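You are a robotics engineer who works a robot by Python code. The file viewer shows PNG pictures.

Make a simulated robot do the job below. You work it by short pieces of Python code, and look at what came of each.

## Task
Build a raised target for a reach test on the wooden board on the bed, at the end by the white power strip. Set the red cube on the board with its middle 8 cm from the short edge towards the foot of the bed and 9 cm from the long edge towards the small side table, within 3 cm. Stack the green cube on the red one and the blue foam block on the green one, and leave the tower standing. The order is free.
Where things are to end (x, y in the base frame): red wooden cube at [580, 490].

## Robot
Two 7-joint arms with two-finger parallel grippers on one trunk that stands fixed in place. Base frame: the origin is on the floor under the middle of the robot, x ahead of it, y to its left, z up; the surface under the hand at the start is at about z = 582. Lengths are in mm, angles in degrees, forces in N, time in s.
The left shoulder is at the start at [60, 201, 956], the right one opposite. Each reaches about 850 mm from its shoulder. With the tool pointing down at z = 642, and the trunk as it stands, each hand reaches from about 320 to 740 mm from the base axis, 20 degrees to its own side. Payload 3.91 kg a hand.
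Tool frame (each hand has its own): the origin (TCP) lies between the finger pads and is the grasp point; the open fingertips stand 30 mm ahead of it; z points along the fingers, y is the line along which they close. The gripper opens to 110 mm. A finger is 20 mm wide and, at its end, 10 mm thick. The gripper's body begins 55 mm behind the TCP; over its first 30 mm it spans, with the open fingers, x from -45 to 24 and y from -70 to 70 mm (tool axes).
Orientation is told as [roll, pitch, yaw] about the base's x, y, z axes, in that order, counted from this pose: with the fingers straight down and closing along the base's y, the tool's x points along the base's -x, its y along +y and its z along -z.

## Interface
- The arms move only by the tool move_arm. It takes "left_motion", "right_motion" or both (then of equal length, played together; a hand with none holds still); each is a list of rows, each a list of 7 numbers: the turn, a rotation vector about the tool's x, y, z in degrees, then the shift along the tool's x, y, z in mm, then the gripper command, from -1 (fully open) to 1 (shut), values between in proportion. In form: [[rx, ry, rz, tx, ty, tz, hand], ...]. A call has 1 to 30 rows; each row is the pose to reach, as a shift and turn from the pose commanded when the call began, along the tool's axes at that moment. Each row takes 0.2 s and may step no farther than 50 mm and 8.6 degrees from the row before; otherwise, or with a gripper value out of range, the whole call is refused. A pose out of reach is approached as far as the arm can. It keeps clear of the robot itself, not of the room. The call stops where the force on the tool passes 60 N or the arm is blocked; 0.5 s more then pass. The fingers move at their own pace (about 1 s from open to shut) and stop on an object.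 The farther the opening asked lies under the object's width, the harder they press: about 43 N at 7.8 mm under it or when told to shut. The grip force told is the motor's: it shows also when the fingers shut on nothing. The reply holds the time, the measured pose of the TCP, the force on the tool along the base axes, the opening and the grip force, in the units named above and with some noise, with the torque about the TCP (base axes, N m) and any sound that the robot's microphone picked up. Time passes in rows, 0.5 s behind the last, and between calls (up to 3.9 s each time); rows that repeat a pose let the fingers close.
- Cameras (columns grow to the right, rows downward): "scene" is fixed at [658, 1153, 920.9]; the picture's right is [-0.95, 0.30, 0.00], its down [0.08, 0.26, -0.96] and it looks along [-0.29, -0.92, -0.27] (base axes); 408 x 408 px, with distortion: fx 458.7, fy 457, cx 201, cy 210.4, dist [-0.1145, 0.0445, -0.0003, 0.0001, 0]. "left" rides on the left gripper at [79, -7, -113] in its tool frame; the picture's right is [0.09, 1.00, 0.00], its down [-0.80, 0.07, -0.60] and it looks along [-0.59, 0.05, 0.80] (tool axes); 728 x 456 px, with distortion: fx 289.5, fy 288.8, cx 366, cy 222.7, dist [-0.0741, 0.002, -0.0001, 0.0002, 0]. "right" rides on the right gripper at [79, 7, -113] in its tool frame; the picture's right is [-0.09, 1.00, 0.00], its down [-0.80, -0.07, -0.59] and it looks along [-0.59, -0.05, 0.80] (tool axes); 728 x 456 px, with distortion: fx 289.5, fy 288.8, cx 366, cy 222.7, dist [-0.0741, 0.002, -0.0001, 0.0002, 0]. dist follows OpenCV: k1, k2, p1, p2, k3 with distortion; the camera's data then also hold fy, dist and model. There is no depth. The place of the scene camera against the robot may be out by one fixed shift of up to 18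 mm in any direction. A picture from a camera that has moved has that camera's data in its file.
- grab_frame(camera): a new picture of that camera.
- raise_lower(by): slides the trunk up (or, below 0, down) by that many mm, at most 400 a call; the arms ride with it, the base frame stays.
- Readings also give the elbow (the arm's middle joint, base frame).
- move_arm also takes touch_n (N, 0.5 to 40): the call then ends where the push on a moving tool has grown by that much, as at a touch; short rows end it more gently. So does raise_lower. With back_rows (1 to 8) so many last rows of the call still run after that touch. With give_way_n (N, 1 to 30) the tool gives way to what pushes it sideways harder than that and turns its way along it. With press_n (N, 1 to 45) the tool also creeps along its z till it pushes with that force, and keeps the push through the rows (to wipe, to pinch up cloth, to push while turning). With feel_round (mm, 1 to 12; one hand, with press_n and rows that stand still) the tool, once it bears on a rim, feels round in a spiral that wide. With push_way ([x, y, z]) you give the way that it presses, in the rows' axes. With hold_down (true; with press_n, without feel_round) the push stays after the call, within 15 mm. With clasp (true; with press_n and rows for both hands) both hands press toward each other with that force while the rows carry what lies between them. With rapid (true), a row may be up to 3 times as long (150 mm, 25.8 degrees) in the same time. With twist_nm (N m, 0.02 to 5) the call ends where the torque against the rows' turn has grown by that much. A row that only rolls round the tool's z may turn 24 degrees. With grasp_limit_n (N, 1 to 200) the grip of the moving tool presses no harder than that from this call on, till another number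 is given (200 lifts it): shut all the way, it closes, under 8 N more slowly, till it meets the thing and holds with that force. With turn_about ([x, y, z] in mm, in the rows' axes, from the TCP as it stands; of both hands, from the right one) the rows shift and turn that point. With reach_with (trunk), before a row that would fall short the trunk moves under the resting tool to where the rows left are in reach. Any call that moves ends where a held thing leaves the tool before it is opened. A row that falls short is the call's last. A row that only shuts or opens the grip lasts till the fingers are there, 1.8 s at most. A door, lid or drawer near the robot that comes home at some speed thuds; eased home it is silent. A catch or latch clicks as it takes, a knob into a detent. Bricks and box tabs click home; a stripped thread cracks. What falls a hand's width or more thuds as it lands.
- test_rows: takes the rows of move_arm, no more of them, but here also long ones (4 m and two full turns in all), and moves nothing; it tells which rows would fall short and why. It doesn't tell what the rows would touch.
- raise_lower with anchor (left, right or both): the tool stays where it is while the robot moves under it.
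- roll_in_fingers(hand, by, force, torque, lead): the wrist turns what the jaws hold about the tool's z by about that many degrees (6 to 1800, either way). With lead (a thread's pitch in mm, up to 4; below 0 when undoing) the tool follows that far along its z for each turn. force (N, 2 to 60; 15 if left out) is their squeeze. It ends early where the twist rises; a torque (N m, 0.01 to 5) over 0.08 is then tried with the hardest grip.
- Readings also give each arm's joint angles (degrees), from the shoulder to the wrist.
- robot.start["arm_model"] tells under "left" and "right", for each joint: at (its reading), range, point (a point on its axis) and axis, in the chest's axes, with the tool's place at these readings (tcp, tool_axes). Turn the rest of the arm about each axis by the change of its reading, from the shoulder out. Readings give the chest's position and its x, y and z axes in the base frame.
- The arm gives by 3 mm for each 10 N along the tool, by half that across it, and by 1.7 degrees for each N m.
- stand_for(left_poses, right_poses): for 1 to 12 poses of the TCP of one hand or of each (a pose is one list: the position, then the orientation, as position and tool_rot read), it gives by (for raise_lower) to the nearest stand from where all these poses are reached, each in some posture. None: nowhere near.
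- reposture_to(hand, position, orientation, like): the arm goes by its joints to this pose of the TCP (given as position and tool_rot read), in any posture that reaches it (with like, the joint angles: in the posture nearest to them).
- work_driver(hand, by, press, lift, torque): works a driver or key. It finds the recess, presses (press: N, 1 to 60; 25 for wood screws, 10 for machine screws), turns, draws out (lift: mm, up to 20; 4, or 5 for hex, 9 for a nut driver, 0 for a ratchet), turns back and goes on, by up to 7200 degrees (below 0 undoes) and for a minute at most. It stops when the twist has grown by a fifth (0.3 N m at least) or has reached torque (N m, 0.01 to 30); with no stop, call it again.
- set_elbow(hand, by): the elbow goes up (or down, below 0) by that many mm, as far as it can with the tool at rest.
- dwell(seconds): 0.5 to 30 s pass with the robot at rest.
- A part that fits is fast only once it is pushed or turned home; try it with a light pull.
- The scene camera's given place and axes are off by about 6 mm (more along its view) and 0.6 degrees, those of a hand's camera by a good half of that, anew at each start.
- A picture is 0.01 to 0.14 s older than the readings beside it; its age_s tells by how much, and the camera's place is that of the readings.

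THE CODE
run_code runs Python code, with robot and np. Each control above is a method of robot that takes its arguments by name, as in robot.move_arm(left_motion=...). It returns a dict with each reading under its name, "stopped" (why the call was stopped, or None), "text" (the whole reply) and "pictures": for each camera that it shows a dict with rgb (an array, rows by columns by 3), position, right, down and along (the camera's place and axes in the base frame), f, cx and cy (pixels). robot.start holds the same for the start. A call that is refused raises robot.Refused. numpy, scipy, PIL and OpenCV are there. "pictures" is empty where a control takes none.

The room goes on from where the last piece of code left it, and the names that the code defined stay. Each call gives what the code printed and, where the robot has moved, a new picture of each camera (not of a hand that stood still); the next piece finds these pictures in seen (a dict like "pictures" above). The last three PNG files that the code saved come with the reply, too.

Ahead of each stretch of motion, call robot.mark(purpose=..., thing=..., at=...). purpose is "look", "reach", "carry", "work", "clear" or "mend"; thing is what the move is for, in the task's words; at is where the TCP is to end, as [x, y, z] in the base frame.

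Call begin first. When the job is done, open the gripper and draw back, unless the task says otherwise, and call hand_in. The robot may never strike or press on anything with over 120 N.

Request:
begin()

```text
The code runs in /workdir/runs/start0.
t: 0.0
left_position: [341.7, 523.1, 843.6]
left_tool_rot: [-0.1, 0.0, 0.1]
left_ft_force: [-0.1, 0.3, -0.1]
left_wrist_torque: [0.04, -0.06, 0.02]
left_finger_gap: 110.1
left_gripper_force: 0.0
left_joint angles: [42.5, 17.6, -1.7, 95.9, -17.2, 53.5, -35.3]
left_elbow: [134.4, 374.5, 1232.6]
right_position: [439.6, 74.4, 843.2]
right_tool_rot: [-0.2, 0.1, 0.0]
right_ft_force: [0.5, 0.5, -0.9]
right_wrist_torque: [0.0, -0.04, 0.0]
right_finger_gap: 110.0
right_gripper_force: 0.1
right_joint angles: [-44.2, 50.5, -10.2, 85.7, -9.7, 56.8, 43.1]
right_elbow: [246.7, -99.5, 1218.8]
trunk travel left (down, up): [-400.0, 190.0]
chest position: [1.0, 1.9, 955.6]
chest axes: [[1.0, 0.0, -0.0017], [0.0, 1.0, -0.0015], [0.0017, 0.0015, 1.0]]
at 0 s; pictures: scene, right, left
```

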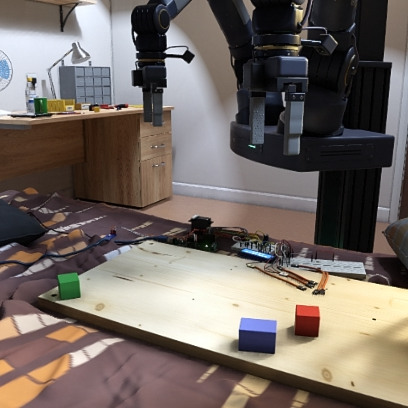

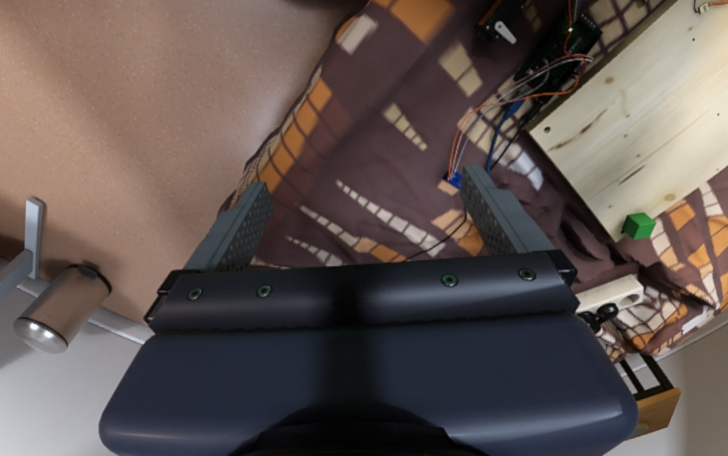

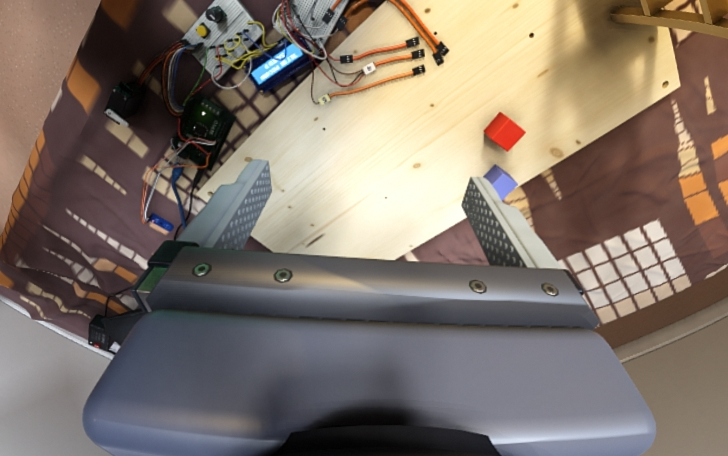

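```python
import numpy as np, cv2
from PIL import Image
S=robot.start
print(S.keys())
for k,p in S['pictures'].items():
    print(k,{a:(b if a!='rgb' else b.shape) for a,b in p.items()})
print(S['arm_model'])
P0=S['pictures']
for k in P0:
    im=Image.fromarray(P0[k]['rgb']); s=3 if k=='scene' else 2
    im.resize((im.width*s,im.height*s),Image.LANCZOS).save(f'{k}0.png')
```

```text
dict_keys(['stopped', 'text', 't', 'left_position', 'left_tool_rot', 'left_ft_force', 'left_wrist_torque', 'left_finger_gap', 'left_gripper_force', 'left_joint angles', 'left_elbow', 'right_position', 'right_tool_rot', 'right_ft_force', 'right_wrist_torque', 'right_finger_gap', 'right_gripper_force', 'right_joint angles', 'right_elbow', 'trunk travel left (down, up)', 'chest position', 'chest axes', 'pictures', 'arm_model'])
scene {'position': array([ 658. , 1153. ,  920.9]), 'right': array([-0.9544,  0.2985,  0.    ]), 'down': array([ 0.0805,  0.2574, -0.9629]), 'along': array([-0.2874, -0.919 , -0.2697]), 'f': 458.7, 'cx': 201.0, 'cy': 210.4, 'fy': 457.0, 'dist': array([-1.145e-01,  4.450e-02, -3.000e-04,  1.000e-04,  0.000e+00]), 'model': 'radial', 'age_s': 0.113, 'rgb': (408, 408, 3)}
right {'position': array([359.3,  81.1, 956.6]), 'right': array([ 0.0868,  0.9962, -0.0014]), 'down': array([ 0.8016, -0.0691,  0.5938]), 'along': array([ 0.5914, -0.0526, -0.8046]), 'f': 289.5, 'cx': 366.0, 'cy': 222.7, 'fy': 288.8, 'dist': array([-0.0741,  0.002 , -0.0001,  0.0002,  0.    ]), 'model': 'radial', 'age_s': 0.045, 'rgb': (456, 728, 3)}
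left {'position': array([263.5, 514.8, 956.9]), 'right': array([-0.0891,  0.996 , -0.0013]), 'down': array([0.8013, 0.0724, 0.5939]), 'along': array([ 0.5915,  0.0519, -0.8046]), 'f': 289.5, 'cx': 366.0, 'cy': 222.7, 'fy': 288.8, 'dist': array([-0.0741,  0.002 , -0.0001,  0.0002,  0.    ]), 'model': 'radial', 'age_s': 0.042, 'rgb': (456, 728, 3)}
{'left': {'at': [42.5, 17.57, -1.68, 95.94, -17.21, 53.49, -35.34], 'range': [[-129.0, 129.0], [-84.0, 118.0], [-147.0, 147.0], [2.0, 152.0], [-164.0, 164.0], [-115.0, 115.0], [-172.0, 172.0]], 'point': [[58.7, 145.0, -150.6], [58.4, 200.0, 0.6], [80.8, 252.4, 84.5], [133.2, 374.8, 280.1], [198.8, 421.4, 220.9], [338.2, 520.2, 95.2], [338.3, 520.4, 25.2]], 'axis': [[-0.0016, 0.3415, 0.9399], [-0.6752, 0.6929, -0.2529], [-0.2212, -0.5173, -0.8268], [-0.6956, 0.6779, -0.2381], [-0.657, -0.4661, 0.5925], [-0.5784, 0.8157, 0.0002], [-0.0024, -0.002, 1.0]], 'slides': [False, False, False, False, False, False, False], 'tcp': [338.7, 520.6, -109.8], 'tool_axes': [[-1.0, -0.0001, -0.0024], [-0.0001, 1.0, 0.002], [0.0024, 0.002, -1.0]]}, 'right': {'at': [-44.22, 50.49, -10.18, 85.75, -9.68, 56.77, 43.07], 'range': [[-129.0, 129.0], [-84.0, 118.0], [-147.0, 147.0], [2.0, 152.0], [-164.0, 164.0], [-115.0, 115.0], [-172.0, 172.0]], 'point': [[58.7, -147.4, -151.1], [58.4, -202.8, 0.0], [114.4, -173.8, 79.5], [244.9, -106.1, 264.8], [306.0, -49.0, 210.4], [435.9, 72.5, 94.6], [436.1, 72.6, 24.6]], 'axis': [[0.0016, 0.3443, -0.9389], [-0.6979, 0.6728, 0.2456], [0.5516, 0.2862, 0.7835], [-0.6061, 0.7828, 0.1408], [0.6123, 0.5722, -0.5455], [-0.6828, 0.7306, -0.0001], [0.0022, 0.002, -1.0]], 'slides': [False, False, False, False, False, False, False], 'tcp': [436.4, 72.9, -110.4], 'tool_axes': [[-1.0, 0.0, -0.0022], [0.0, 1.0, 0.0019], [0.0022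, 0.002, -1.0]]}}
at 0 s; pictures: scene0.png, right0.png, left0.png
```

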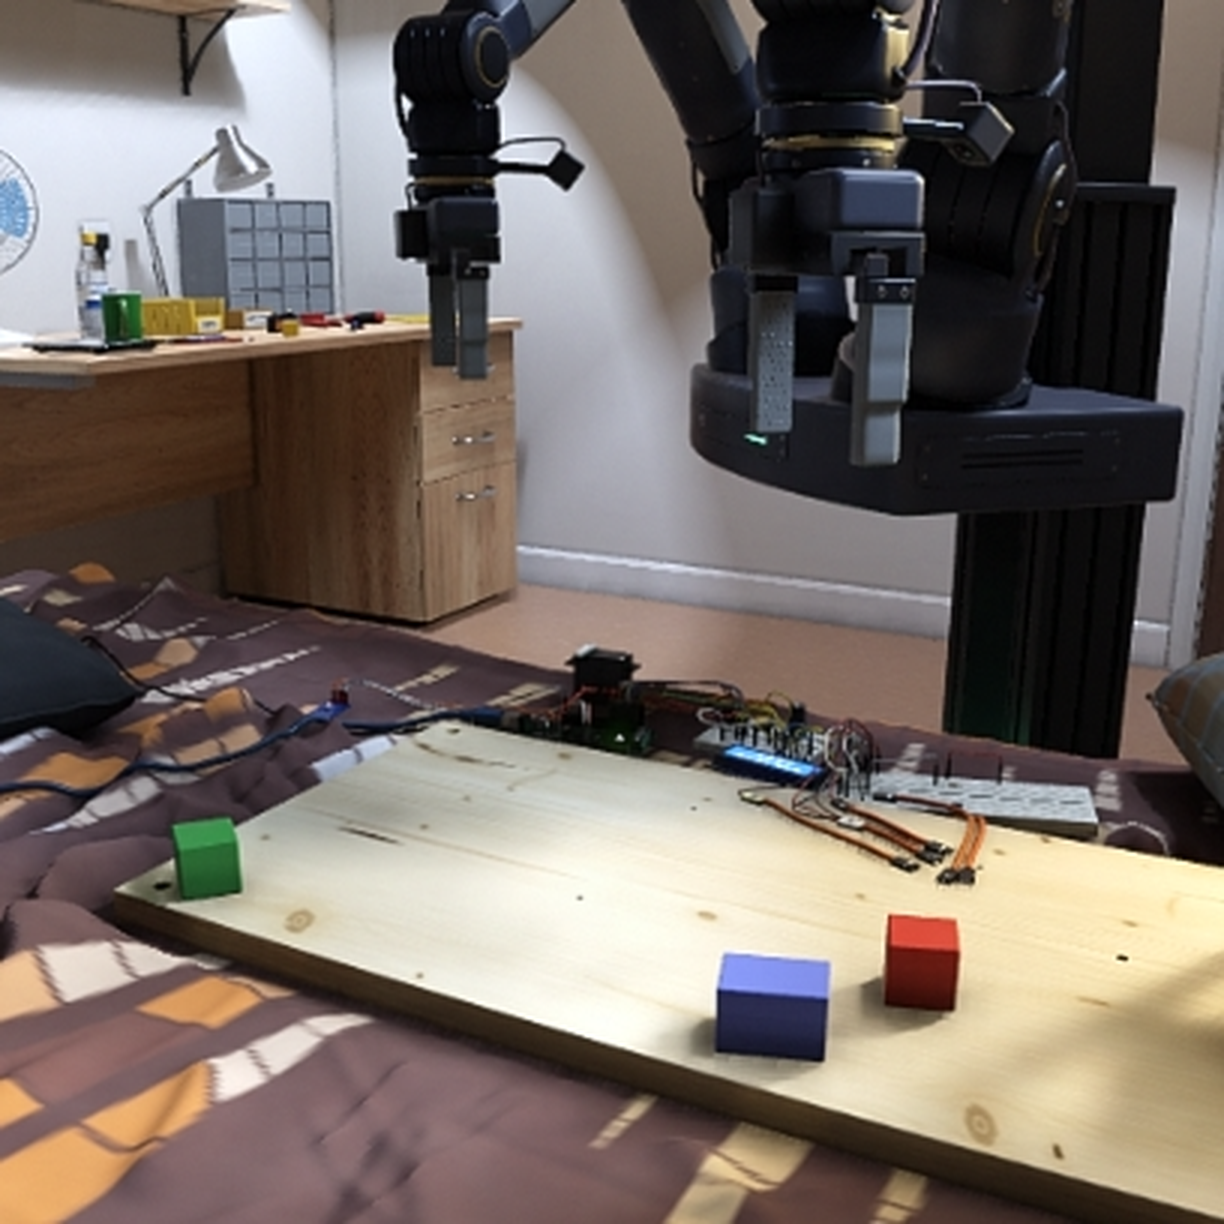

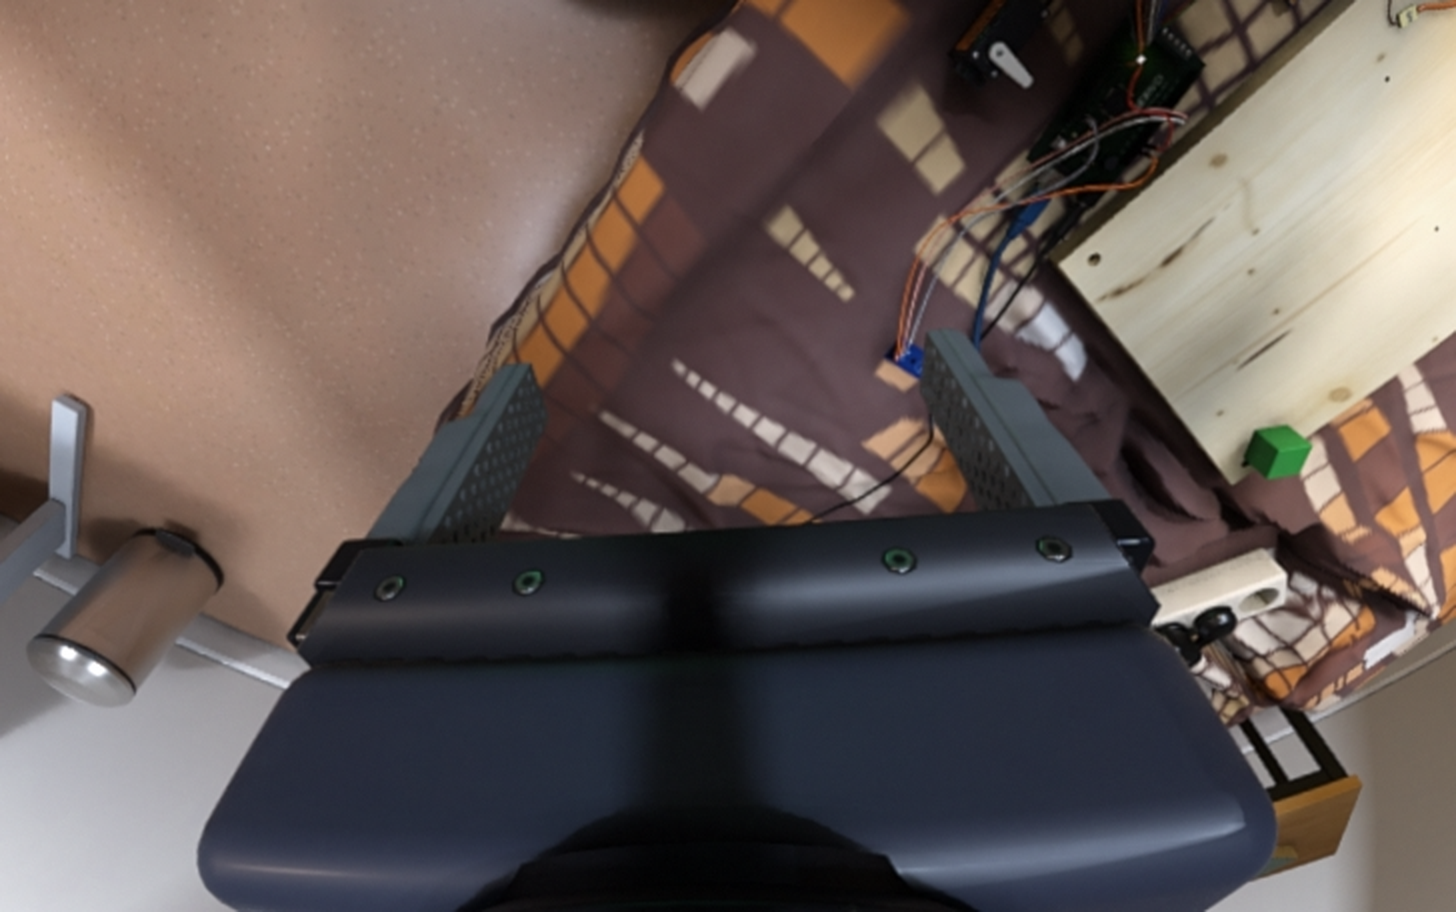

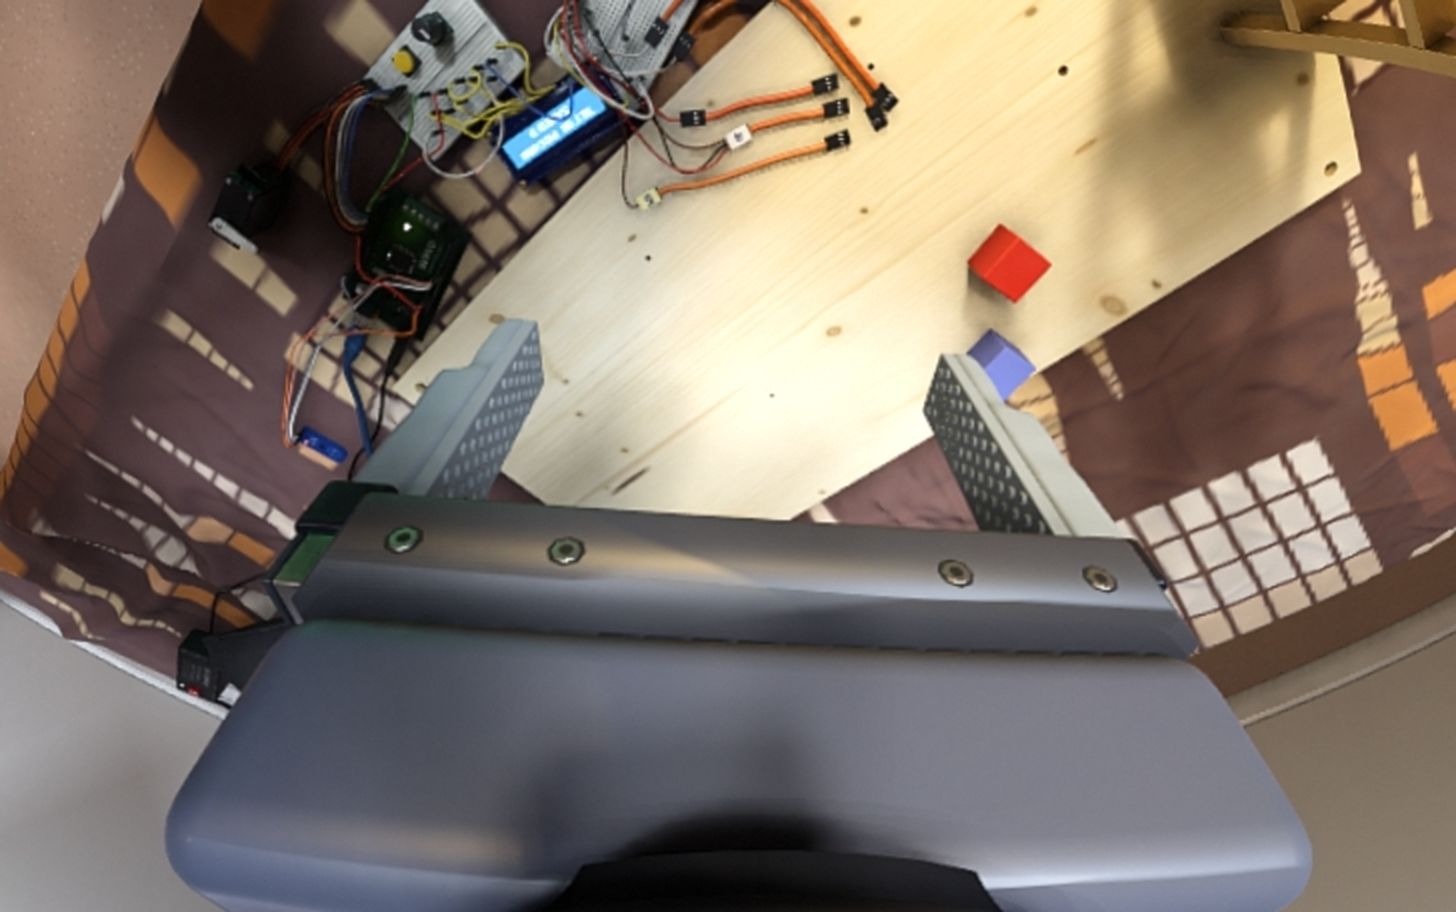

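```python
def Kd(p): return np.array([[p['f'],0,p['cx']],[0,p['fy'],p['cy']],[0,0,1.]]), np.array(p['dist'],float)
def Rm(p): return np.array([p['right'],p['down'],p['along']])
def ray(p,uv):
    K,d=Kd(p)
    n=cv2.undistortPointsIter(np.array([[uv]],float),K,d,None,None,(3,100,1e-9))[0,0]
    v=Rm(p).T@np.array([n[0],n[1],1]); return np.array(p['position'],float), v/np.linalg.norm(v)
def onz(p,uv,z):
    o,v=ray(p,uv); return o+v*(z-o[2])/v[2]
def proj(p,X):
    K,d=Kd(p); X=np.atleast_2d(np.array(X,float))
    c=(X-p['position'])@Rm(p).T
    return cv2.projectPoints(c,np.zeros(3),np.zeros(3),K,d)[0][:,0]
def tri(obs):
    A=np.zeros((3,3));b=np.zeros(3);R=[]
    for p,uv in obs:
        o,v=ray(p,uv);M=np.eye(3)-np.outer(v,v);A+=M;b+=M@o;R.append((o,M))
    X=np.linalg.solve(A,b)
    return X,[round(float(np.linalg.norm(M@(X-o))),1) for o,M in R]
def crop(p,box,s,name,grid=True):
    from PIL import ImageDraw
    im=Image.fromarray(p['rgb']).crop(box); im=im.resize((im.width*s,im.height*s),Image.BICUBIC)
    if grid:
        d=ImageDraw.Draw(im)
        for x in range(box[0],box[2]):
            if x%10==0: d.line([((x-box[0]+.5)*s,0),((x-box[0]+.5)*s,8)],fill='yellow'); d.text(((x-box[0]+.5)*s+2,8),str(x),fill='cyan')
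        for y in range(box[1],box[3]):
            if y%10==0: d.line([(0,(y-box[1]+.5)*s),(8,(y-box[1]+.5)*s)],fill='yellow'); d.text((10,(y-box[1]+.5)*s-4),str(y),fill='cyan')
    if name: im.save(name)
    return im
np.set_printoptions(precision=1,suppress=True)
sc,L,R=P0['scene'],P0['left'],P0['right']
def s3(x,y): return ((x+.5)/3-.5,(y+.5)/3-.5)
def s2(x,y): return ((x+.5)/2-.5,(y+.5)/2-.5)
print('hole near', tri([(sc,s3(455,731)),(R,s2(1094,260)),(L,s2(421,386))]))
print('dot', tri([(sc,s3(580,898)),(R,s2(1437,229)),(L,s2(772,395))]))
print('dot2', tri([(sc,s3(694,808)),(R,s2(1387,78)),(L,s2(648,258))]))
print('dot3', tri([(sc,s3(1122,958)),(L,s2(1063,70))]))
print('knot', tri([(sc,s3(980,1123)),(L,s2(1112,303))]))
print('knot2', tri([(sc,s3(300,920)),(R,s2(1340,394))]))
print('corner far', tri([(sc,s3(114,890)),(R,s2(1231,485))]))
for n,p,uv in [('c near',R,s2(1058,264)),('c far',R,s2(1231,485)),('c head',L,s2(1360,172)),('edge',L,s2(790,518)),('edge',R,s2(1456,335)),('edge near',R,s2(1355,0)),('edge near',L,s2(560,207))]:
    print(n,onz(p,uv,582))
crop(sc,(225,290,335,365),10,'a.png');crop(L,(465,100,545,210),10,'b.png')
a=crop(sc,(30,260,100,315),10,None);b=crop(R,(600,200,670,255),10,None)
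c=Image.new('RGB',(1400,550));c.paste(a,(0,0));c.paste(b,(700,0));c.save('c.png')
```

```text
hole near (array([493.4, 301.8, 604.4]), [6.7, 3.6, 7.0])
dot (array([479.6, 556.2, 602.7]), [6.3, 4.1, 6.4])
dot2 (array([386.4, 466.8, 603.3]), [5.6, 4.6, 6.2])
dot3 (array([259.3, 689.2, 605.8]), [1.2, 1.2])
knot (array([386.5, 775.7, 602.9]), [3.7, 3.7])
knot2 (array([615.2, 535.1, 603.8]), [5.3, 5.3])
corner far (array([704.3, 479. , 604. ]), [6.1, 6.1])
c near [502.2 286.8 582. ]
c far [717.1 501.1 582. ]
c head [278.2 930.3 582. ]
edge [614.  596.9 582. ]
edge [573.3 652.5 582. ]
edge near [346.3 442.1 582. ]
edge near [363.2 414.8 582. ]
at 0 s; pictures: a.png, b.png, c.png
```

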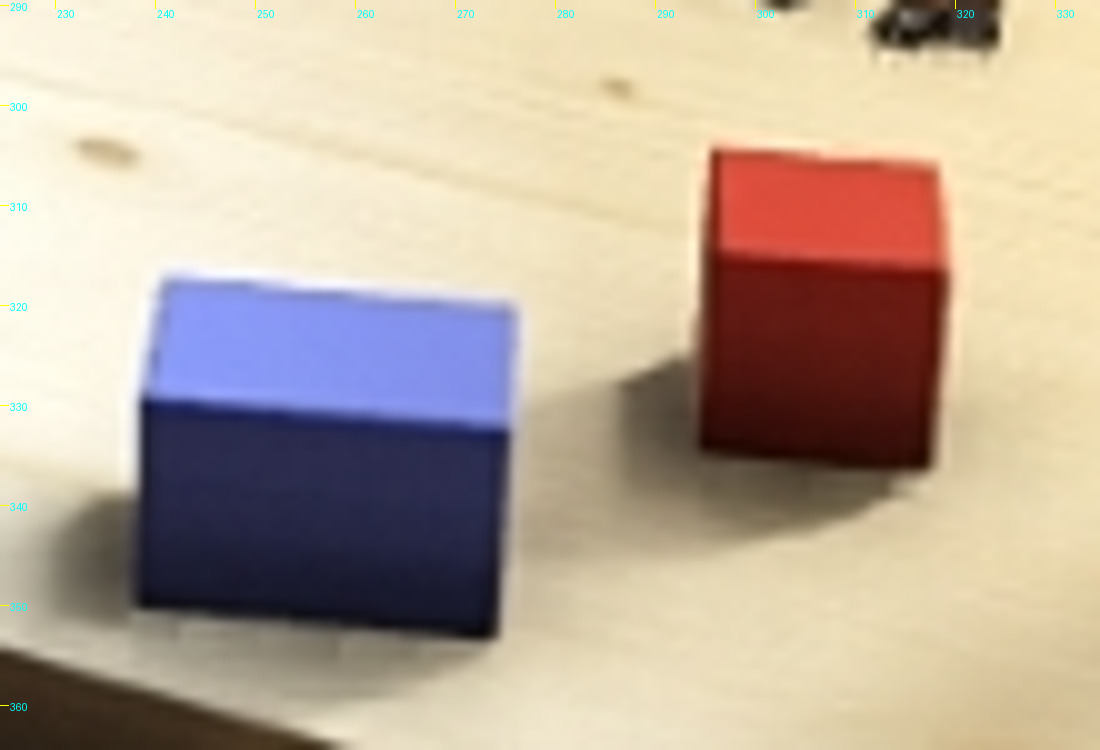

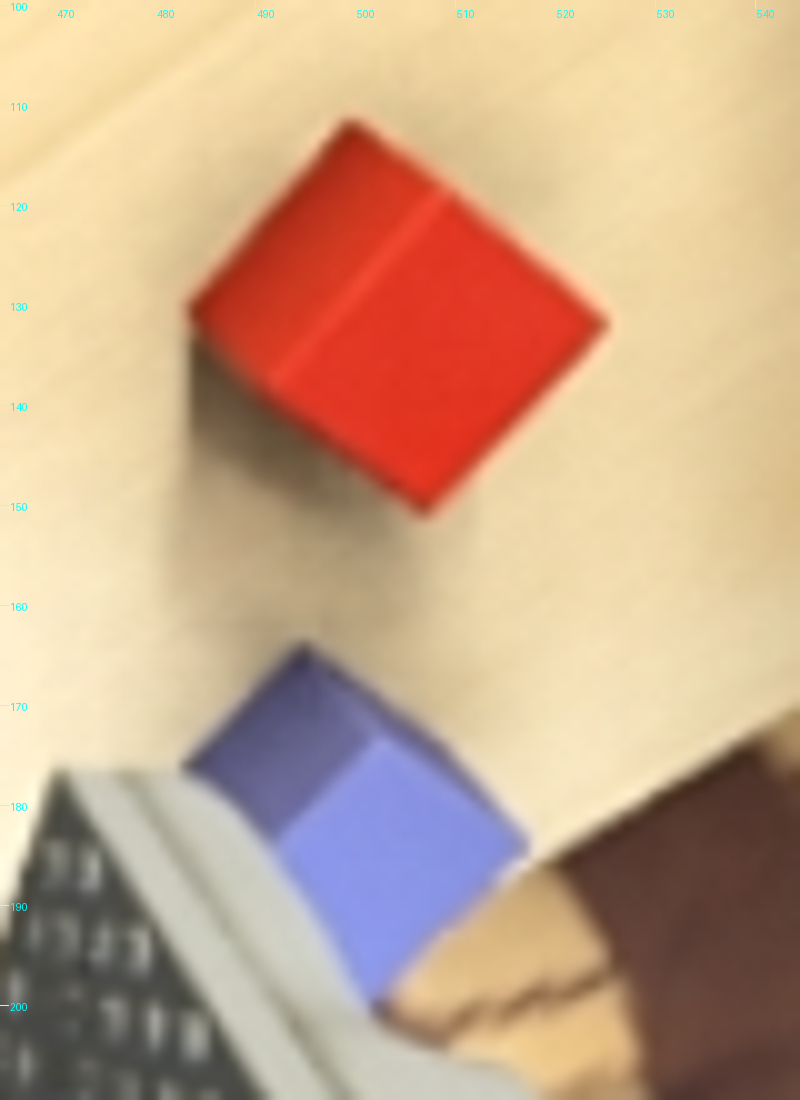

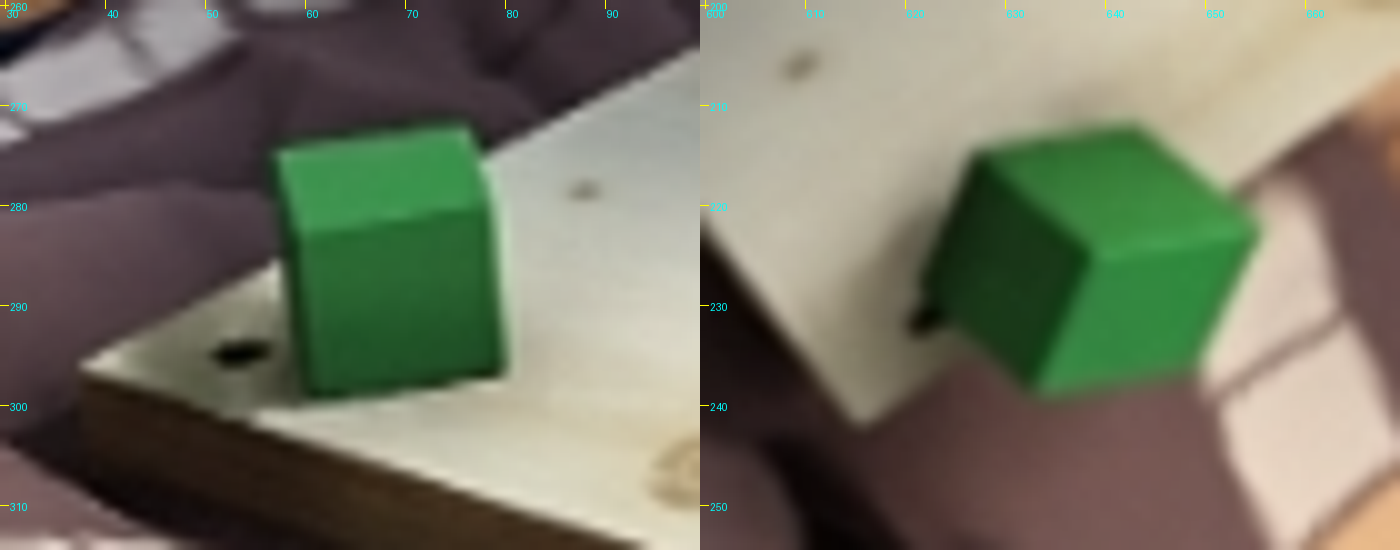

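```python
print('hole near', tri([(R,s2(1094,260)),(L,s2(421,386))]))
print('dot', tri([(R,s2(1437,229)),(L,s2(772,395))]))
print('dot2', tri([(R,s2(1387,78)),(L,s2(648,258))]))
print('knot', tri([(R,s2(1218,160)),(L,s2(497,318))]))
Z=603
for n,p,uv in [('c near',R,s2(1058,264)),('c far',R,s2(1231,485)),('c far sc',sc,(37.5,296)),('c head',L,s2(1360,172)),('edge',L,s2(790,518)),('edge',R,s2(1456,335)),('edge near',R,s2(1355,0)),('edge near',L,s2(560,207))]:
    print(n,onz(p,uv,Z))
print('red')
# top corners
print(tri([(sc,(295.6,304.3)),(L,(490.5,138))]))
print(tri([(sc,(318.2,305.8)),(L,(508.3,118.5))]))
print(tri([(sc,(319.3,316.3)),(L,(524.5,131.7))]))
print(tri([(sc,(295,314.6)),(L,(506,151.3))]))
print('bottom L',onz(L,(482,130.5),Z),onz(L,(498.5,111),Z),'sc',onz(sc,(294.3,334.5),Z),onz(sc,(317.7,336.3),Z))
print('blue')
print(tri([(sc,(276.2,319.8)),(L,(501.5,173))]))
print(tri([(sc,(275.6,332.5)),(L,(516.5,184))]))
print('bottom L',onz(L,(494,163.5),Z),'sc',onz(sc,(238,350),Z),onz(sc,(274.3,353.3),Z))
for uv in [(240.7,316.8),(276.2,319.8),(275.6,332.5),(238.5,329.3)]: print(onz(sc,uv,633))
print('green')
for uv in [(56.8,274.5),(76.3,272),(78.8,279.8),(59.5,282.7)]: print(onz(sc,uv,636))
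for uv in [(638.5,224.7),(655.5,222.3),(650,236.7),(633,239.3)]: print(onz(R,uv,636))
print('bottom',onz(sc,(60.3,299.5),Z),onz(sc,(80,297),Z),onz(R,(626.5,214.5),Z),onz(R,(643,211.7),Z),onz(R,(621.5,229),Z))
```

```text
hole near (array([496. , 303.8, 594.3]), [0.1, 0.1])
dot (array([481.7, 562.9, 592.8]), [0.4, 0.4])
dot2 (array([387.5, 471.5, 592.8]), [0.4, 0.4])
knot (array([436.7, 369. , 593.7]), [0.3, 0.3])
c near [494.2 275.3 603. ]
c far [697.  477.6 603. ]
c far sc [710.2 467.2 603. ]
c head [277.4 907.  603. ]
edge [594.3 592.3 603. ]
edge [561.3 620.4 603. ]
edge near [347.  421.8 603. ]
edge near [357.6 420.4 603. ]
red
(array([369.1, 666. , 635.1]), [3.8, 3.8])
(array([343.6, 679.1, 635.4]), [2.6, 2.6])
(array([356.5, 703.9, 634.8]), [2.9, 2.9])
(array([383.1, 690.4, 634.6]), [3.8, 3.8])
bottom L [367.7 669.1 603. ] [342.  681.9 603. ] sc [383.3 685.3 603. ] [356.4 699.2 603. ]
blue
(array([412. , 695.3, 634.4]), [4.1, 4.1])
(array([425.6, 721.4, 633.4]), [4.0, 4.0])
bottom L [409.8 699.6 603. ] sc [467.2 696.2 603. ] [427.8 716.9 603. ]
[453.7 669.2 633. ]
[414.  690.4 633. ]
[428.4 718.2 633. ]
[467.9 697.3 633. ]
green
[677.7 468.1 636. ]
[647.9 466.5 636. ]
[645.7 498.1 636. ]
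[674.1 500.8 636. ]
[633.6 464.8 636. ]
[631.5 492.8 636. ]
[660.  498.1 636. ]
[662.4 469.5 636. ]
bottom [675.8 489.3 603. ] [646.  488.9 603. ] [638.6 471.6 603. ] [635.4 499.5 603. ] [668.2 476.1 603. ]
at 0 s; pictures: none, as the robot has not moved
```

```python
from scipy.spatial.transform import Rotation as Ro
R0=np.diag([-1.,1,-1])
def Rt(rpy): return Ro.from_euler('xyz',rpy,degrees=True).as_matrix()@R0
def rpy(Rmat): return Ro.from_matrix(Rmat@R0.T).as_euler('xyz',degrees=True)
from PIL import ImageDraw
def overlay(p,box,s,pts,name=None,lines=None):
    im=crop(p,box,s,None); d=ImageDraw.Draw(im)
    f=lambda uv:((uv[0]-box[0]+.5)*s,(uv[1]-box[1]+.5)*s)
    if pts is not None:
      for uv in proj(p,pts):
        x,y=f(uv); d.ellipse([x-2,y-2,x+2,y+2],fill='magenta')
    if lines is not None:
      for a,b in lines:
        u=proj(p,[a,b]); d.line([f(u[0]),f(u[1])],fill='yellow')
    if name: im.save(name)
    return im
def tips(r,h):
    T=np.array(r[h+'_position']);Q=Rt(r[h+'_tool_rot']);g=r[h+'_finger_gap']/2
    return np.array([T+Q@np.array([x,s*(g+t),30]) for s in(-1,1) for t in (0,10) for x in(-10,10)])
pts=np.vstack([tips(S,'left'),tips(S,'right')])
overlay(sc,(130,80,320,170),7,pts,'a.png')
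a=overlay(L,(225,145,295,215),10,tips(S,'left'));b=overlay(L,(445,160,515,230),10,tips(S,'left'))
c=Image.new('RGB',(1400,700));c.paste(a,(0,0));c.paste(b,(700,0));c.save('b.png')
a=overlay(R,(225,165,295,235),10,tips(S,'right'));b=overlay(R,(445,150,515,220),10,tips(S,'right'))
c=Image.new('RGB',(1400,700));c.paste(a,(0,0));c.paste(b,(700,0));c.save('c.png')
for ps in [[363,690,628,0,0,-28],[580,490,628,0,0,0],[655,490,628,0,0,5],[655,490,628,0,-10,5],[655,490,628,0,-15,5],[655,490,628,0,-20,5],[655,490,690,0,-15,5],[441,700,628,0,0,-28],[580,490,740,0,0,0]]:
    print(ps,robot.stand_for(left_poses=[ps]))
print(Rt([0,-15,0]))
```

```text
[363, 690, 628, 0, 0, -28] {'stopped': None, 'text': 'by: -100.0', 'by': -100.0, 'pictures': {}}
[580, 490, 628, 0, 0, 0] {'stopped': None, 'text': 'by: -100.0', 'by': -100.0, 'pictures': {}}
[655, 490, 628, 0, 0, 5] {'stopped': None, 'text': 'by: None', 'by': None, 'pictures': {}}
[655, 490, 628, 0, -10, 5] {'stopped': None, 'text': 'by: None', 'by': None, 'pictures': {}}
[655, 490, 628, 0, -15, 5] {'stopped': None, 'text': 'by: -100.0', 'by': -100.0, 'pictures': {}}
[655, 490, 628, 0, -20, 5] {'stopped': None, 'text': 'by: -100.0', 'by': -100.0, 'pictures': {}}
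[655, 490, 690, 0, -15, 5] {'stopped': None, 'text': 'by: 0.0', 'by': 0.0, 'pictures': {}}
[441, 700, 628, 0, 0, -28] {'stopped': None, 'text': 'by: None', 'by': None, 'pictures': {}}
[580, 490, 740, 0, 0, 0] {'stopped': None, 'text': 'by: 0.0', 'by': 0.0, 'pictures': {}}
[[-1.   0.   0.3]
 [ 0.   1.   0. ]
 [-0.3  0.  -1. ]]
at 0 s; pictures: scene, a.png, b.png, c.png
```

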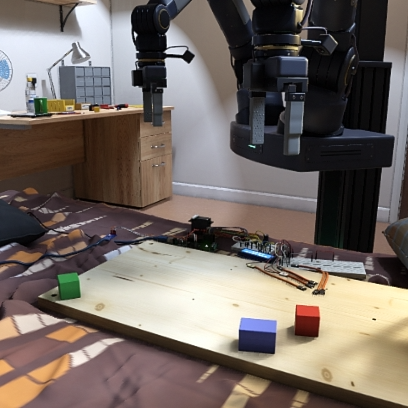

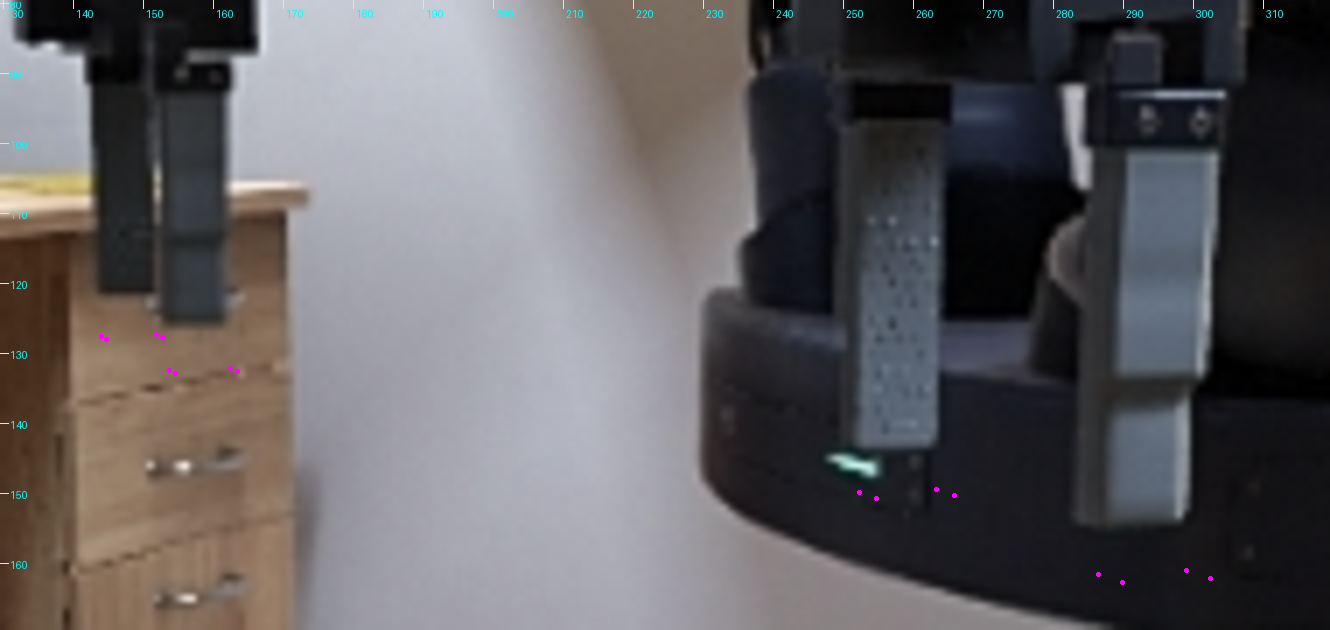

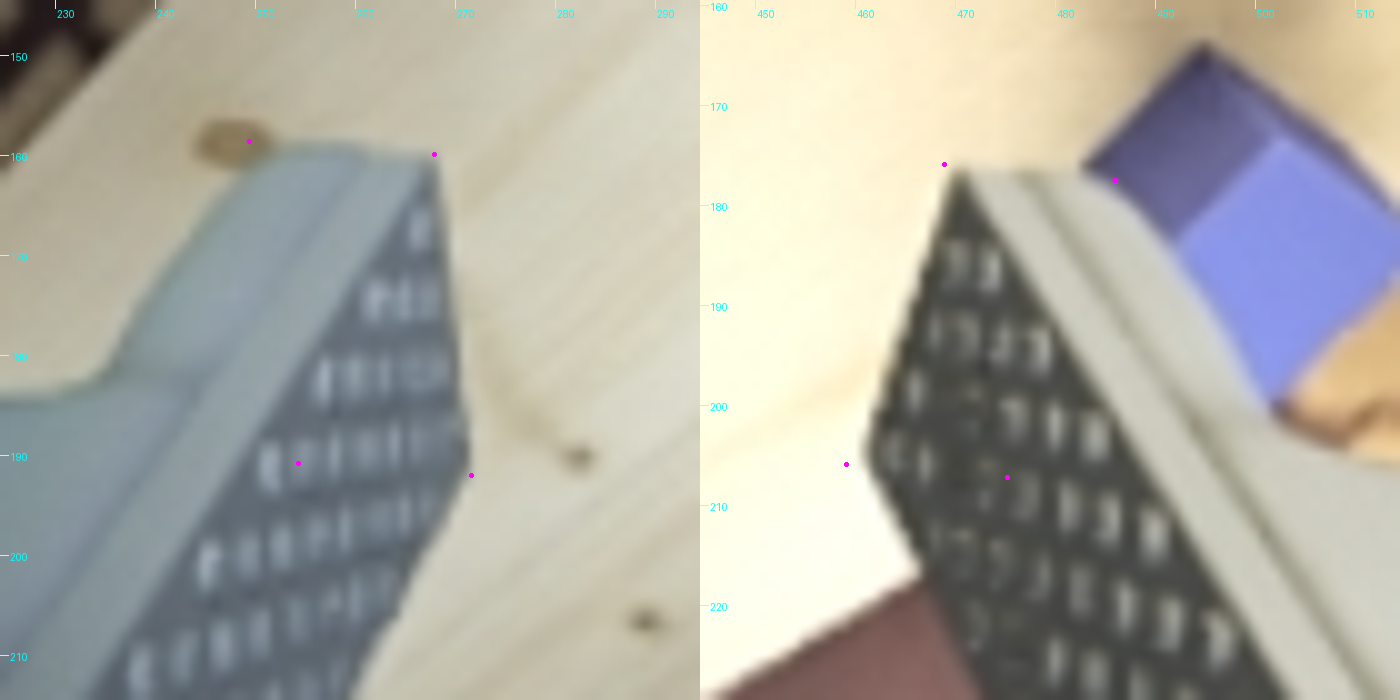

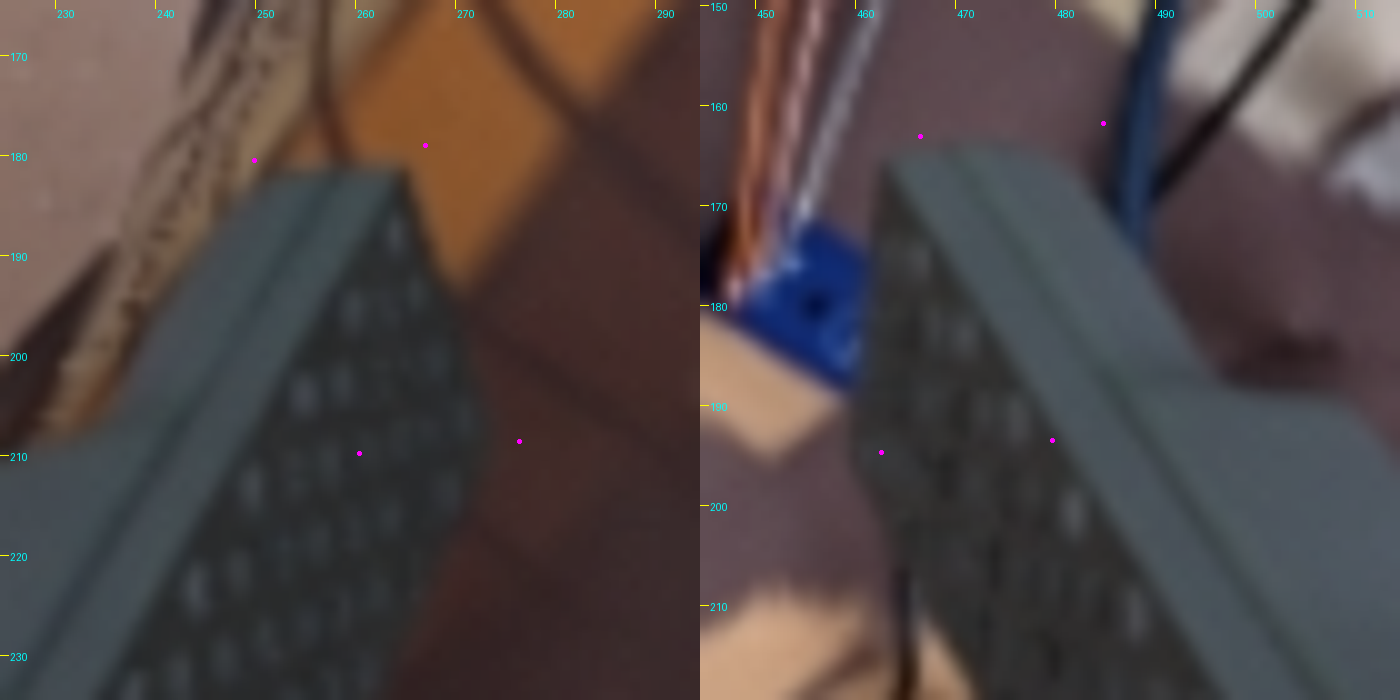

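```python
from scipy.optimize import least_squares
def adj(p,d):
    # d: shift (3, camera axes), rotvec deg (3, camera axes)
    q=dict(p);M=Rm(p);q['position']=np.array(p['position'])+M.T@d[:3]
    M2=Ro.from_rotvec(d[3:6],degrees=True).as_matrix().T@M
    q['right'],q['down'],q['along']=M2;return q
def boxc(b):
    x,y,z0,yaw,a,bb,h=b;c,s=np.cos(np.radians(yaw)),np.sin(np.radians(yaw))
    return {(i,j,k):np.array([x+i*a/2*c-j*bb/2*s,y+i*a/2*s+j*bb/2*c,z0+k*h]) for i in(-1,1) for j in(-1,1) for k in(0,1)}
def boxlines(b):
    C=boxc(b);ks=list(C)
    return [(C[u],C[v]) for u in ks for v in ks if u<v and sum(x!=y for x,y in zip(u,v))==1]
views={'sc':('scene',sc),'L':('left',L),'R':('right',R)}
feat={'hole':[('sc',s3(455,731)),('R',s2(1094,260)),('L',s2(421,386))],
'dot':[('sc',s3(580,898)),('R',s2(1437,229)),('L',s2(772,395))],
'dot2':[('sc',s3(694,808)),('R',s2(1387,78)),('L',s2(648,258))],
'dot3':[('sc',s3(1122,958)),('L',s2(1063,70))],
'knot':[('sc',s3(980,1123)),('L',s2(1112,303))],
'knot2':[('sc',s3(300,920)),('R',s2(1340,394))],
'knot3':[('sc',s3(707,915)),('L',s2(834,331))],
'cfar':[('sc',(37.5,296)),('R',(615.7,242.2))]}
bobs={'red':[('sc',(1,-1,1),(295.6,304.3)),('sc',(-1,-1,1),(318.2,305.8)),('sc',(-1,1,1),(319.3,316.3)),('sc',(1,1,1),(295,314.6)),('sc',(1,1,0),(294.3,334.5)),('sc',(-1,1,0),(317.7,336.3)),
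 ('L',(1,-1,1),(490.5,138)),('L',(-1,-1,1),(508.3,118.5)),('L',(-1,1,1),(524.5,131.7)),('L',(1,1,1),(506,151.3)),('L',(1,-1,0),(482,130.5)),('L',(-1,-1,0),(498.5,111))],
'blue':[('sc',(1,-1,1),(240.7,316.8)),('sc',(-1,-1,1),(276.2,319.8)),('sc',(-1,1,1),(275.6,332.5)),('sc',(1,1,1),(238.5,329.3)),('sc',(1,1,0),(238,350)),('sc',(-1,1,0),(274.3,353.3)),('L',(-1,-1,1),(501.5,173)),('L',(-1,1,1),(516.5,184)),('L',(-1,-1,0),(494,163.5))],
'green':[('sc',(1,-1,1),(56.8,274.5)),('sc',(-1,-1,1),(76.3,272)),('sc',(-1,1,1),(78.8,279.8)),('sc',(1,1,1),(59.5,282.7)),('sc',(1,1,0),(60.3,299.5)),('sc',(-1,1,0),(80,297)),
 ('R',(-1,-1,1),(638.5,224.7)),('R',(-1,1,1),(655.5,222.3)),('R',(1,1,1),(650,236.7)),('R',(1,-1,1),(633,239.3)),('R',(-1,-1,0),(626.5,214.5)),('R',(-1,1,0),(643,211.7)),('R',(1,-1,0),(621.5,229))]}
def tp(r,h,x,y,z=30): return np.array(r[h+'_position'])+Rt(r[h+'_tool_rot'])@np.array([x,y,z])
known=[('L',tp(S,'left',10,-55),(267.8,160.3)),('L',tp(S,'left',-10,-55),(271.5,191.5)),('L',tp(S,'left',10,55),(469.8,176.3)),('L',tp(S,'left',-10,55),(460.5,205.3)),
('R',tp(S,'right',10,-55),(264.7,181.3)),('R',tp(S,'right',-10,-55),(273,209)),('R',tp(S,'right',10,55),(463,165.3)),('R',tp(S,'right',-10,55),(459.3,195.5)),
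('sc',tp(S,'left',10,-55),(263.3,143)),('sc',tp(S,'left',-10,-55),(252,143.5)),('sc',tp(S,'left',10,65),(299.3,154.2)),('sc',tp(S,'left',-10,55),(283,154)),
('sc',tp(S,'right',10,65),(161.7,125.6)),('sc',tp(S,'right',-10,55),(152.6,125.6)),('sc',tp(S,'right',-10,-55),(143.7,121.3))]
binit={'red':[363,690,593,-28,30,30,30],'blue':[441,700,593,-28,45,30,30],'green':[655,490,593,5,30,30,30]}
def solve():
    fn=list(feat);bn=list(bobs)
    x0=np.r_[np.zeros(18),593,0,0,np.concatenate([onz(views[feat[f][0][0]][1],feat[f][0][1],600)[:2] for f in fn]),np.concatenate([np.array(binit[b])[[0,1,3,4,5,6]] for b in bn])]
    def unpack(x):
        D={'scene':x[:6],'left':x[6:12],'right':x[12:18]}
        zf=lambda a,b:x[18]+x[19]*(a-500)/1000+x[20]*(b-550)/1000
        F={f:np.array([x[21+2*i],x[22+2*i],zf(x[21+2*i],x[22+2*i])]) for i,f in enumerate(fn)}
        o=21+2*len(fn);B={}
        for i,b in enumerate(bn):
            v=x[o+6*i:o+6*i+6];B[b]=np.r_[v[:2],zf(*v[:2]),v[2:]]
        return D,F,B
    def res(x):
        D,F,B=unpack(x);C={k:adj(p,D[c]) for k,(c,p) in views.items()};r=[]
        for f in fn:
            for v,uv in feat[f]: r+=list((proj(C[v],F[f])[0]-uv)/.6)
        for b in bn:
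            K=boxc(B[b])
            for v,k,uv in bobs[b]: r+=list((proj(C[v],K[k])[0]-uv)/.6)
        for v,X,uv in known: r+=list((proj(C[v],X)[0]-uv)/.9)
        r+=list(x[:3]/10)+list(x[3:6]/.5)
        for o in(6,12): r+=list(x[o:o+3]/2.2)+list(x[o+3:o+6]/.3)
        r+=[x[19]/8,x[20]/8]
        return np.array(r)
    s=least_squares(res,x0,loss='soft_l1');D,F,B=unpack(s.x)
    sd=np.sqrt(np.diag(np.linalg.inv(s.jac.T@s.jac)))
    print('rms',np.sqrt(np.mean(s.fun**2)),'plane',s.x[18:21],sd[18:21]);print({k:np.round(v,2).tolist() for k,v in D.items()})
    for b in B: print(b,B[b])
    return D,F,B
D,F,B=solve();print(F)
Lc,Rc,Sc=adj(L,D['left']),adj(R,D['right']),adj(sc,D['scene'])
zb=B['red'][2]
cn=onz(Rc,s2(1058,264),zb);ch=onz(Lc,s2(1360,172),zb);cf=F['cfar']
print(cn,cf,ch)
u=(ch-cf)/np.linalg.norm(ch-cf);v=(cn-cf)/np.linalg.norm(cn-cf);print('target by edges',cf+80*u+90*v,u@v)
for z in (593,650,700,750): print('wood structure tip',onz(Lc,s2(1226,33),z),proj(Sc,onz(Lc,s2(1226,33),z)))
```

```text
rms 0.5073832590032599 plane [599.1   2.8   0.7] [1.5 3.8 3.4]
{'scene': [11.33, 7.07, 6.76, -0.37, -0.46, -0.28], 'left': [-0.1, 0.08, 0.34, 0.03, -0.06, 0.03], 'right': [0.75, -0.35, -0.84, 0.14, 0.31, 0.22]}
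red [362.5 689.6 598.8 -27.4  29.2  28.1  29.3]
blue [437.6 703.5 599.1 -27.   43.7  29.3  28.9]
green [655.1 497.5 599.5   6.2  28.9  28.7  28.8]
{'hole': array([493.2, 305.6, 598.9]), 'dot': array([478.7, 561.8, 599.1]), 'dot2': array([385.6, 471.8, 598.7]), 'dot3': array([258.4, 693.2, 598.5]), 'knot': array([386. , 780.7, 599. ]), 'knot2': array([613.6, 547.4, 599.4]), 'knot3': array([424.8, 596.7, 598.9]), 'cfar': array([702.1, 489.1, 599.6])}
[495.  281.7 598.8] [702.1 489.1 599.6] [278.1 910.8 598.8]
target by edges [581.8 481.8 599.3] 0.0020419318805695854
wood structure tip [224.9 783.1 593. ] [[439.8 352.6]]
wood structure tip [231. 741. 650.] [[419.2 297.4]]
wood structure tip [236.3 704.1 700. ] [[401.6 251.3]]
wood structure tip [241.7 667.2 750. ] [[384.6 207.5]]
at 0 s; pictures: none, as the robot has not moved
```

```python
from scipy.spatial.transform import Slerp
from scipy.interpolate import CubicSpline, PchipInterpolator
cmd={'p':np.array(S['left_position'],float),'R':Rt([0,0,0]),'g':-1.0}
def gq(gap): return float(np.clip(1-2*gap/110,-1,1))
def torows(poses):
    return [list(map(float,np.r_[Ro.from_matrix(cmd['R'].T@Q).as_rotvec(degrees=True),cmd['R'].T@(p-cmd['p']),g])) for p,Q,g in poses]
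def ease(t): return t*t*(3-2*t)
def path(ctrl,Q1,g1,n,rot=(0,1),grip=(0,1)):
    """Bezier from the commanded place through control points; turn and grip blend in on the way"""
    C=[cmd['p']]+[np.array(c,float) for c in ctrl]
    def bez(t):
        A=np.array(C)
        while len(A)>1: A=A[:-1]*(1-t)+A[1:]*t
        return A[0]
    ts=np.linspace(0,1,400);Ps=np.array([bez(t) for t in ts]);s=np.r_[0,np.cumsum(np.linalg.norm(np.diff(Ps,axis=0),axis=1))]
    sl=Slerp([0,1],Ro.from_matrix([cmd['R'],Q1]));out=[]
    for i in range(1,n+1):
        t=i/n;d=ease(t)*s[-1];p=np.array([np.interp(d,s,Ps[:,k]) for k in range(3)])
        a=ease(np.clip((t-rot[0])/(rot[1]-rot[0]),0,1));b=np.clip((t-grip[0])/(grip[1]-grip[0]),0,1)
        out.append((p,sl([a]).as_matrix()[0],cmd['g']+(g1-cmd['g'])*b))
    return out
def steps(poses):
    A=[(cmd['p'],cmd['R'],0)]+poses
    return max(np.linalg.norm(b[0]-a[0]) for a,b in zip(A,A[1:])),max(np.degrees(Ro.from_matrix(a[1].T@b[1]).magnitude()) for a,b in zip(A,A[1:]))
def go(poses,**kw):
    r=robot.move_arm(left_motion=torows(poses),**kw)
    if r['stopped'] is None: cmd.update(p=poses[-1][0].copy(),R=poses[-1][1].copy(),g=poses[-1][2])
    else: cmd.update(p=np.array(r['left_position'],float),R=Rt(r['left_tool_rot']),g=poses[-1][2])
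    print('stopped',r['stopped'],'| cmd',poses[-1][0],rpy(poses[-1][1]))
    print('\n'.join(l for l in r['text'].split('\n') if not l.startswith('right_') and not l.startswith('chest axes')))
    return r
def gpose(c,yaw,lean,ahead=22):
    Q=Rt([0,-lean,yaw]);return np.array(c,float)-ahead*Q[:,2],Q
up=np.array([0,0,1.])
seq=[]
for c,yaw,lean in [((362.5,689.6,614),62.6,15),((580,488,614),30,15),((655,497.5,614),6,22),((580,488,644),30,22),((437.6,703.5,614),63,18),((580,488,674),30,18)]:
    p,Q=gpose(c,yaw,lean);seq+=[(p+70*up,Q,0),(p,Q,0),(p+70*up,Q,0)]
print(robot.test_rows(left_motion=torows(seq))['text'])
for p,Q,g in seq[1::3]: print(p,np.linalg.norm(p-205*Q[:,2]-np.array([60,201,956])))
```

```text
every row is in reach
[359.9 684.5 635.3] 530.4926799827879
[575.1 485.2 635.3] 549.0964782868366
[646.8 496.6 634.4] 600.4657869630998
[572.9 483.9 664.4] 518.9549305050094
[434.5 697.4 634.9] 573.6274469765589
[574.1 484.6 694.9] 527.9669203179375
at 0 s; pictures: scene
```

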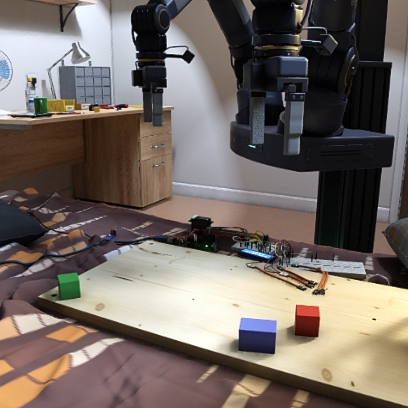

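```python
pr,Qr=gpose((362.5,689.6,614),62.6,15)
hov=pr-70*Qr[:,2]
ps=path([hov+np.array([-5,-40,70]),hov],Qr,gq(62),13,grip=(0.2,0.9))
print(steps(ps))
robot.mark(purpose='reach',thing='red cube',at=[float(v) for v in pr])
r1=go(ps)
```

```text
(np.float64(23.521280474735118), np.float64(7.392413574020246))
stopped None | cmd [351.5 668.5 702.9] [  0.  -15.   62.6]
t: 3.8
left_position: [349.2, 668.9, 704.7]
left_tool_rot: [-0.2, -15.1, 62.4]
left_ft_force: [0.2, -0.4, 0.2]
left_wrist_torque: [0.0, -0.02, 0.01]
left_finger_gap: 62.2
left_gripper_force: 0.0
left_joint angles: [47.3, 41.7, -15.9, 80.4, -2.2, 26.8, 6.4]
left_elbow: [212.4, 446.0, 1134.6]
left joints allow a turn about the tool's z of: [220.0, -210.0]
trunk travel left (down, up): [-400.0, 190.0]
chest position: [1.1, 2.1, 955.6]
at 4 s; pictures: scene, left
```

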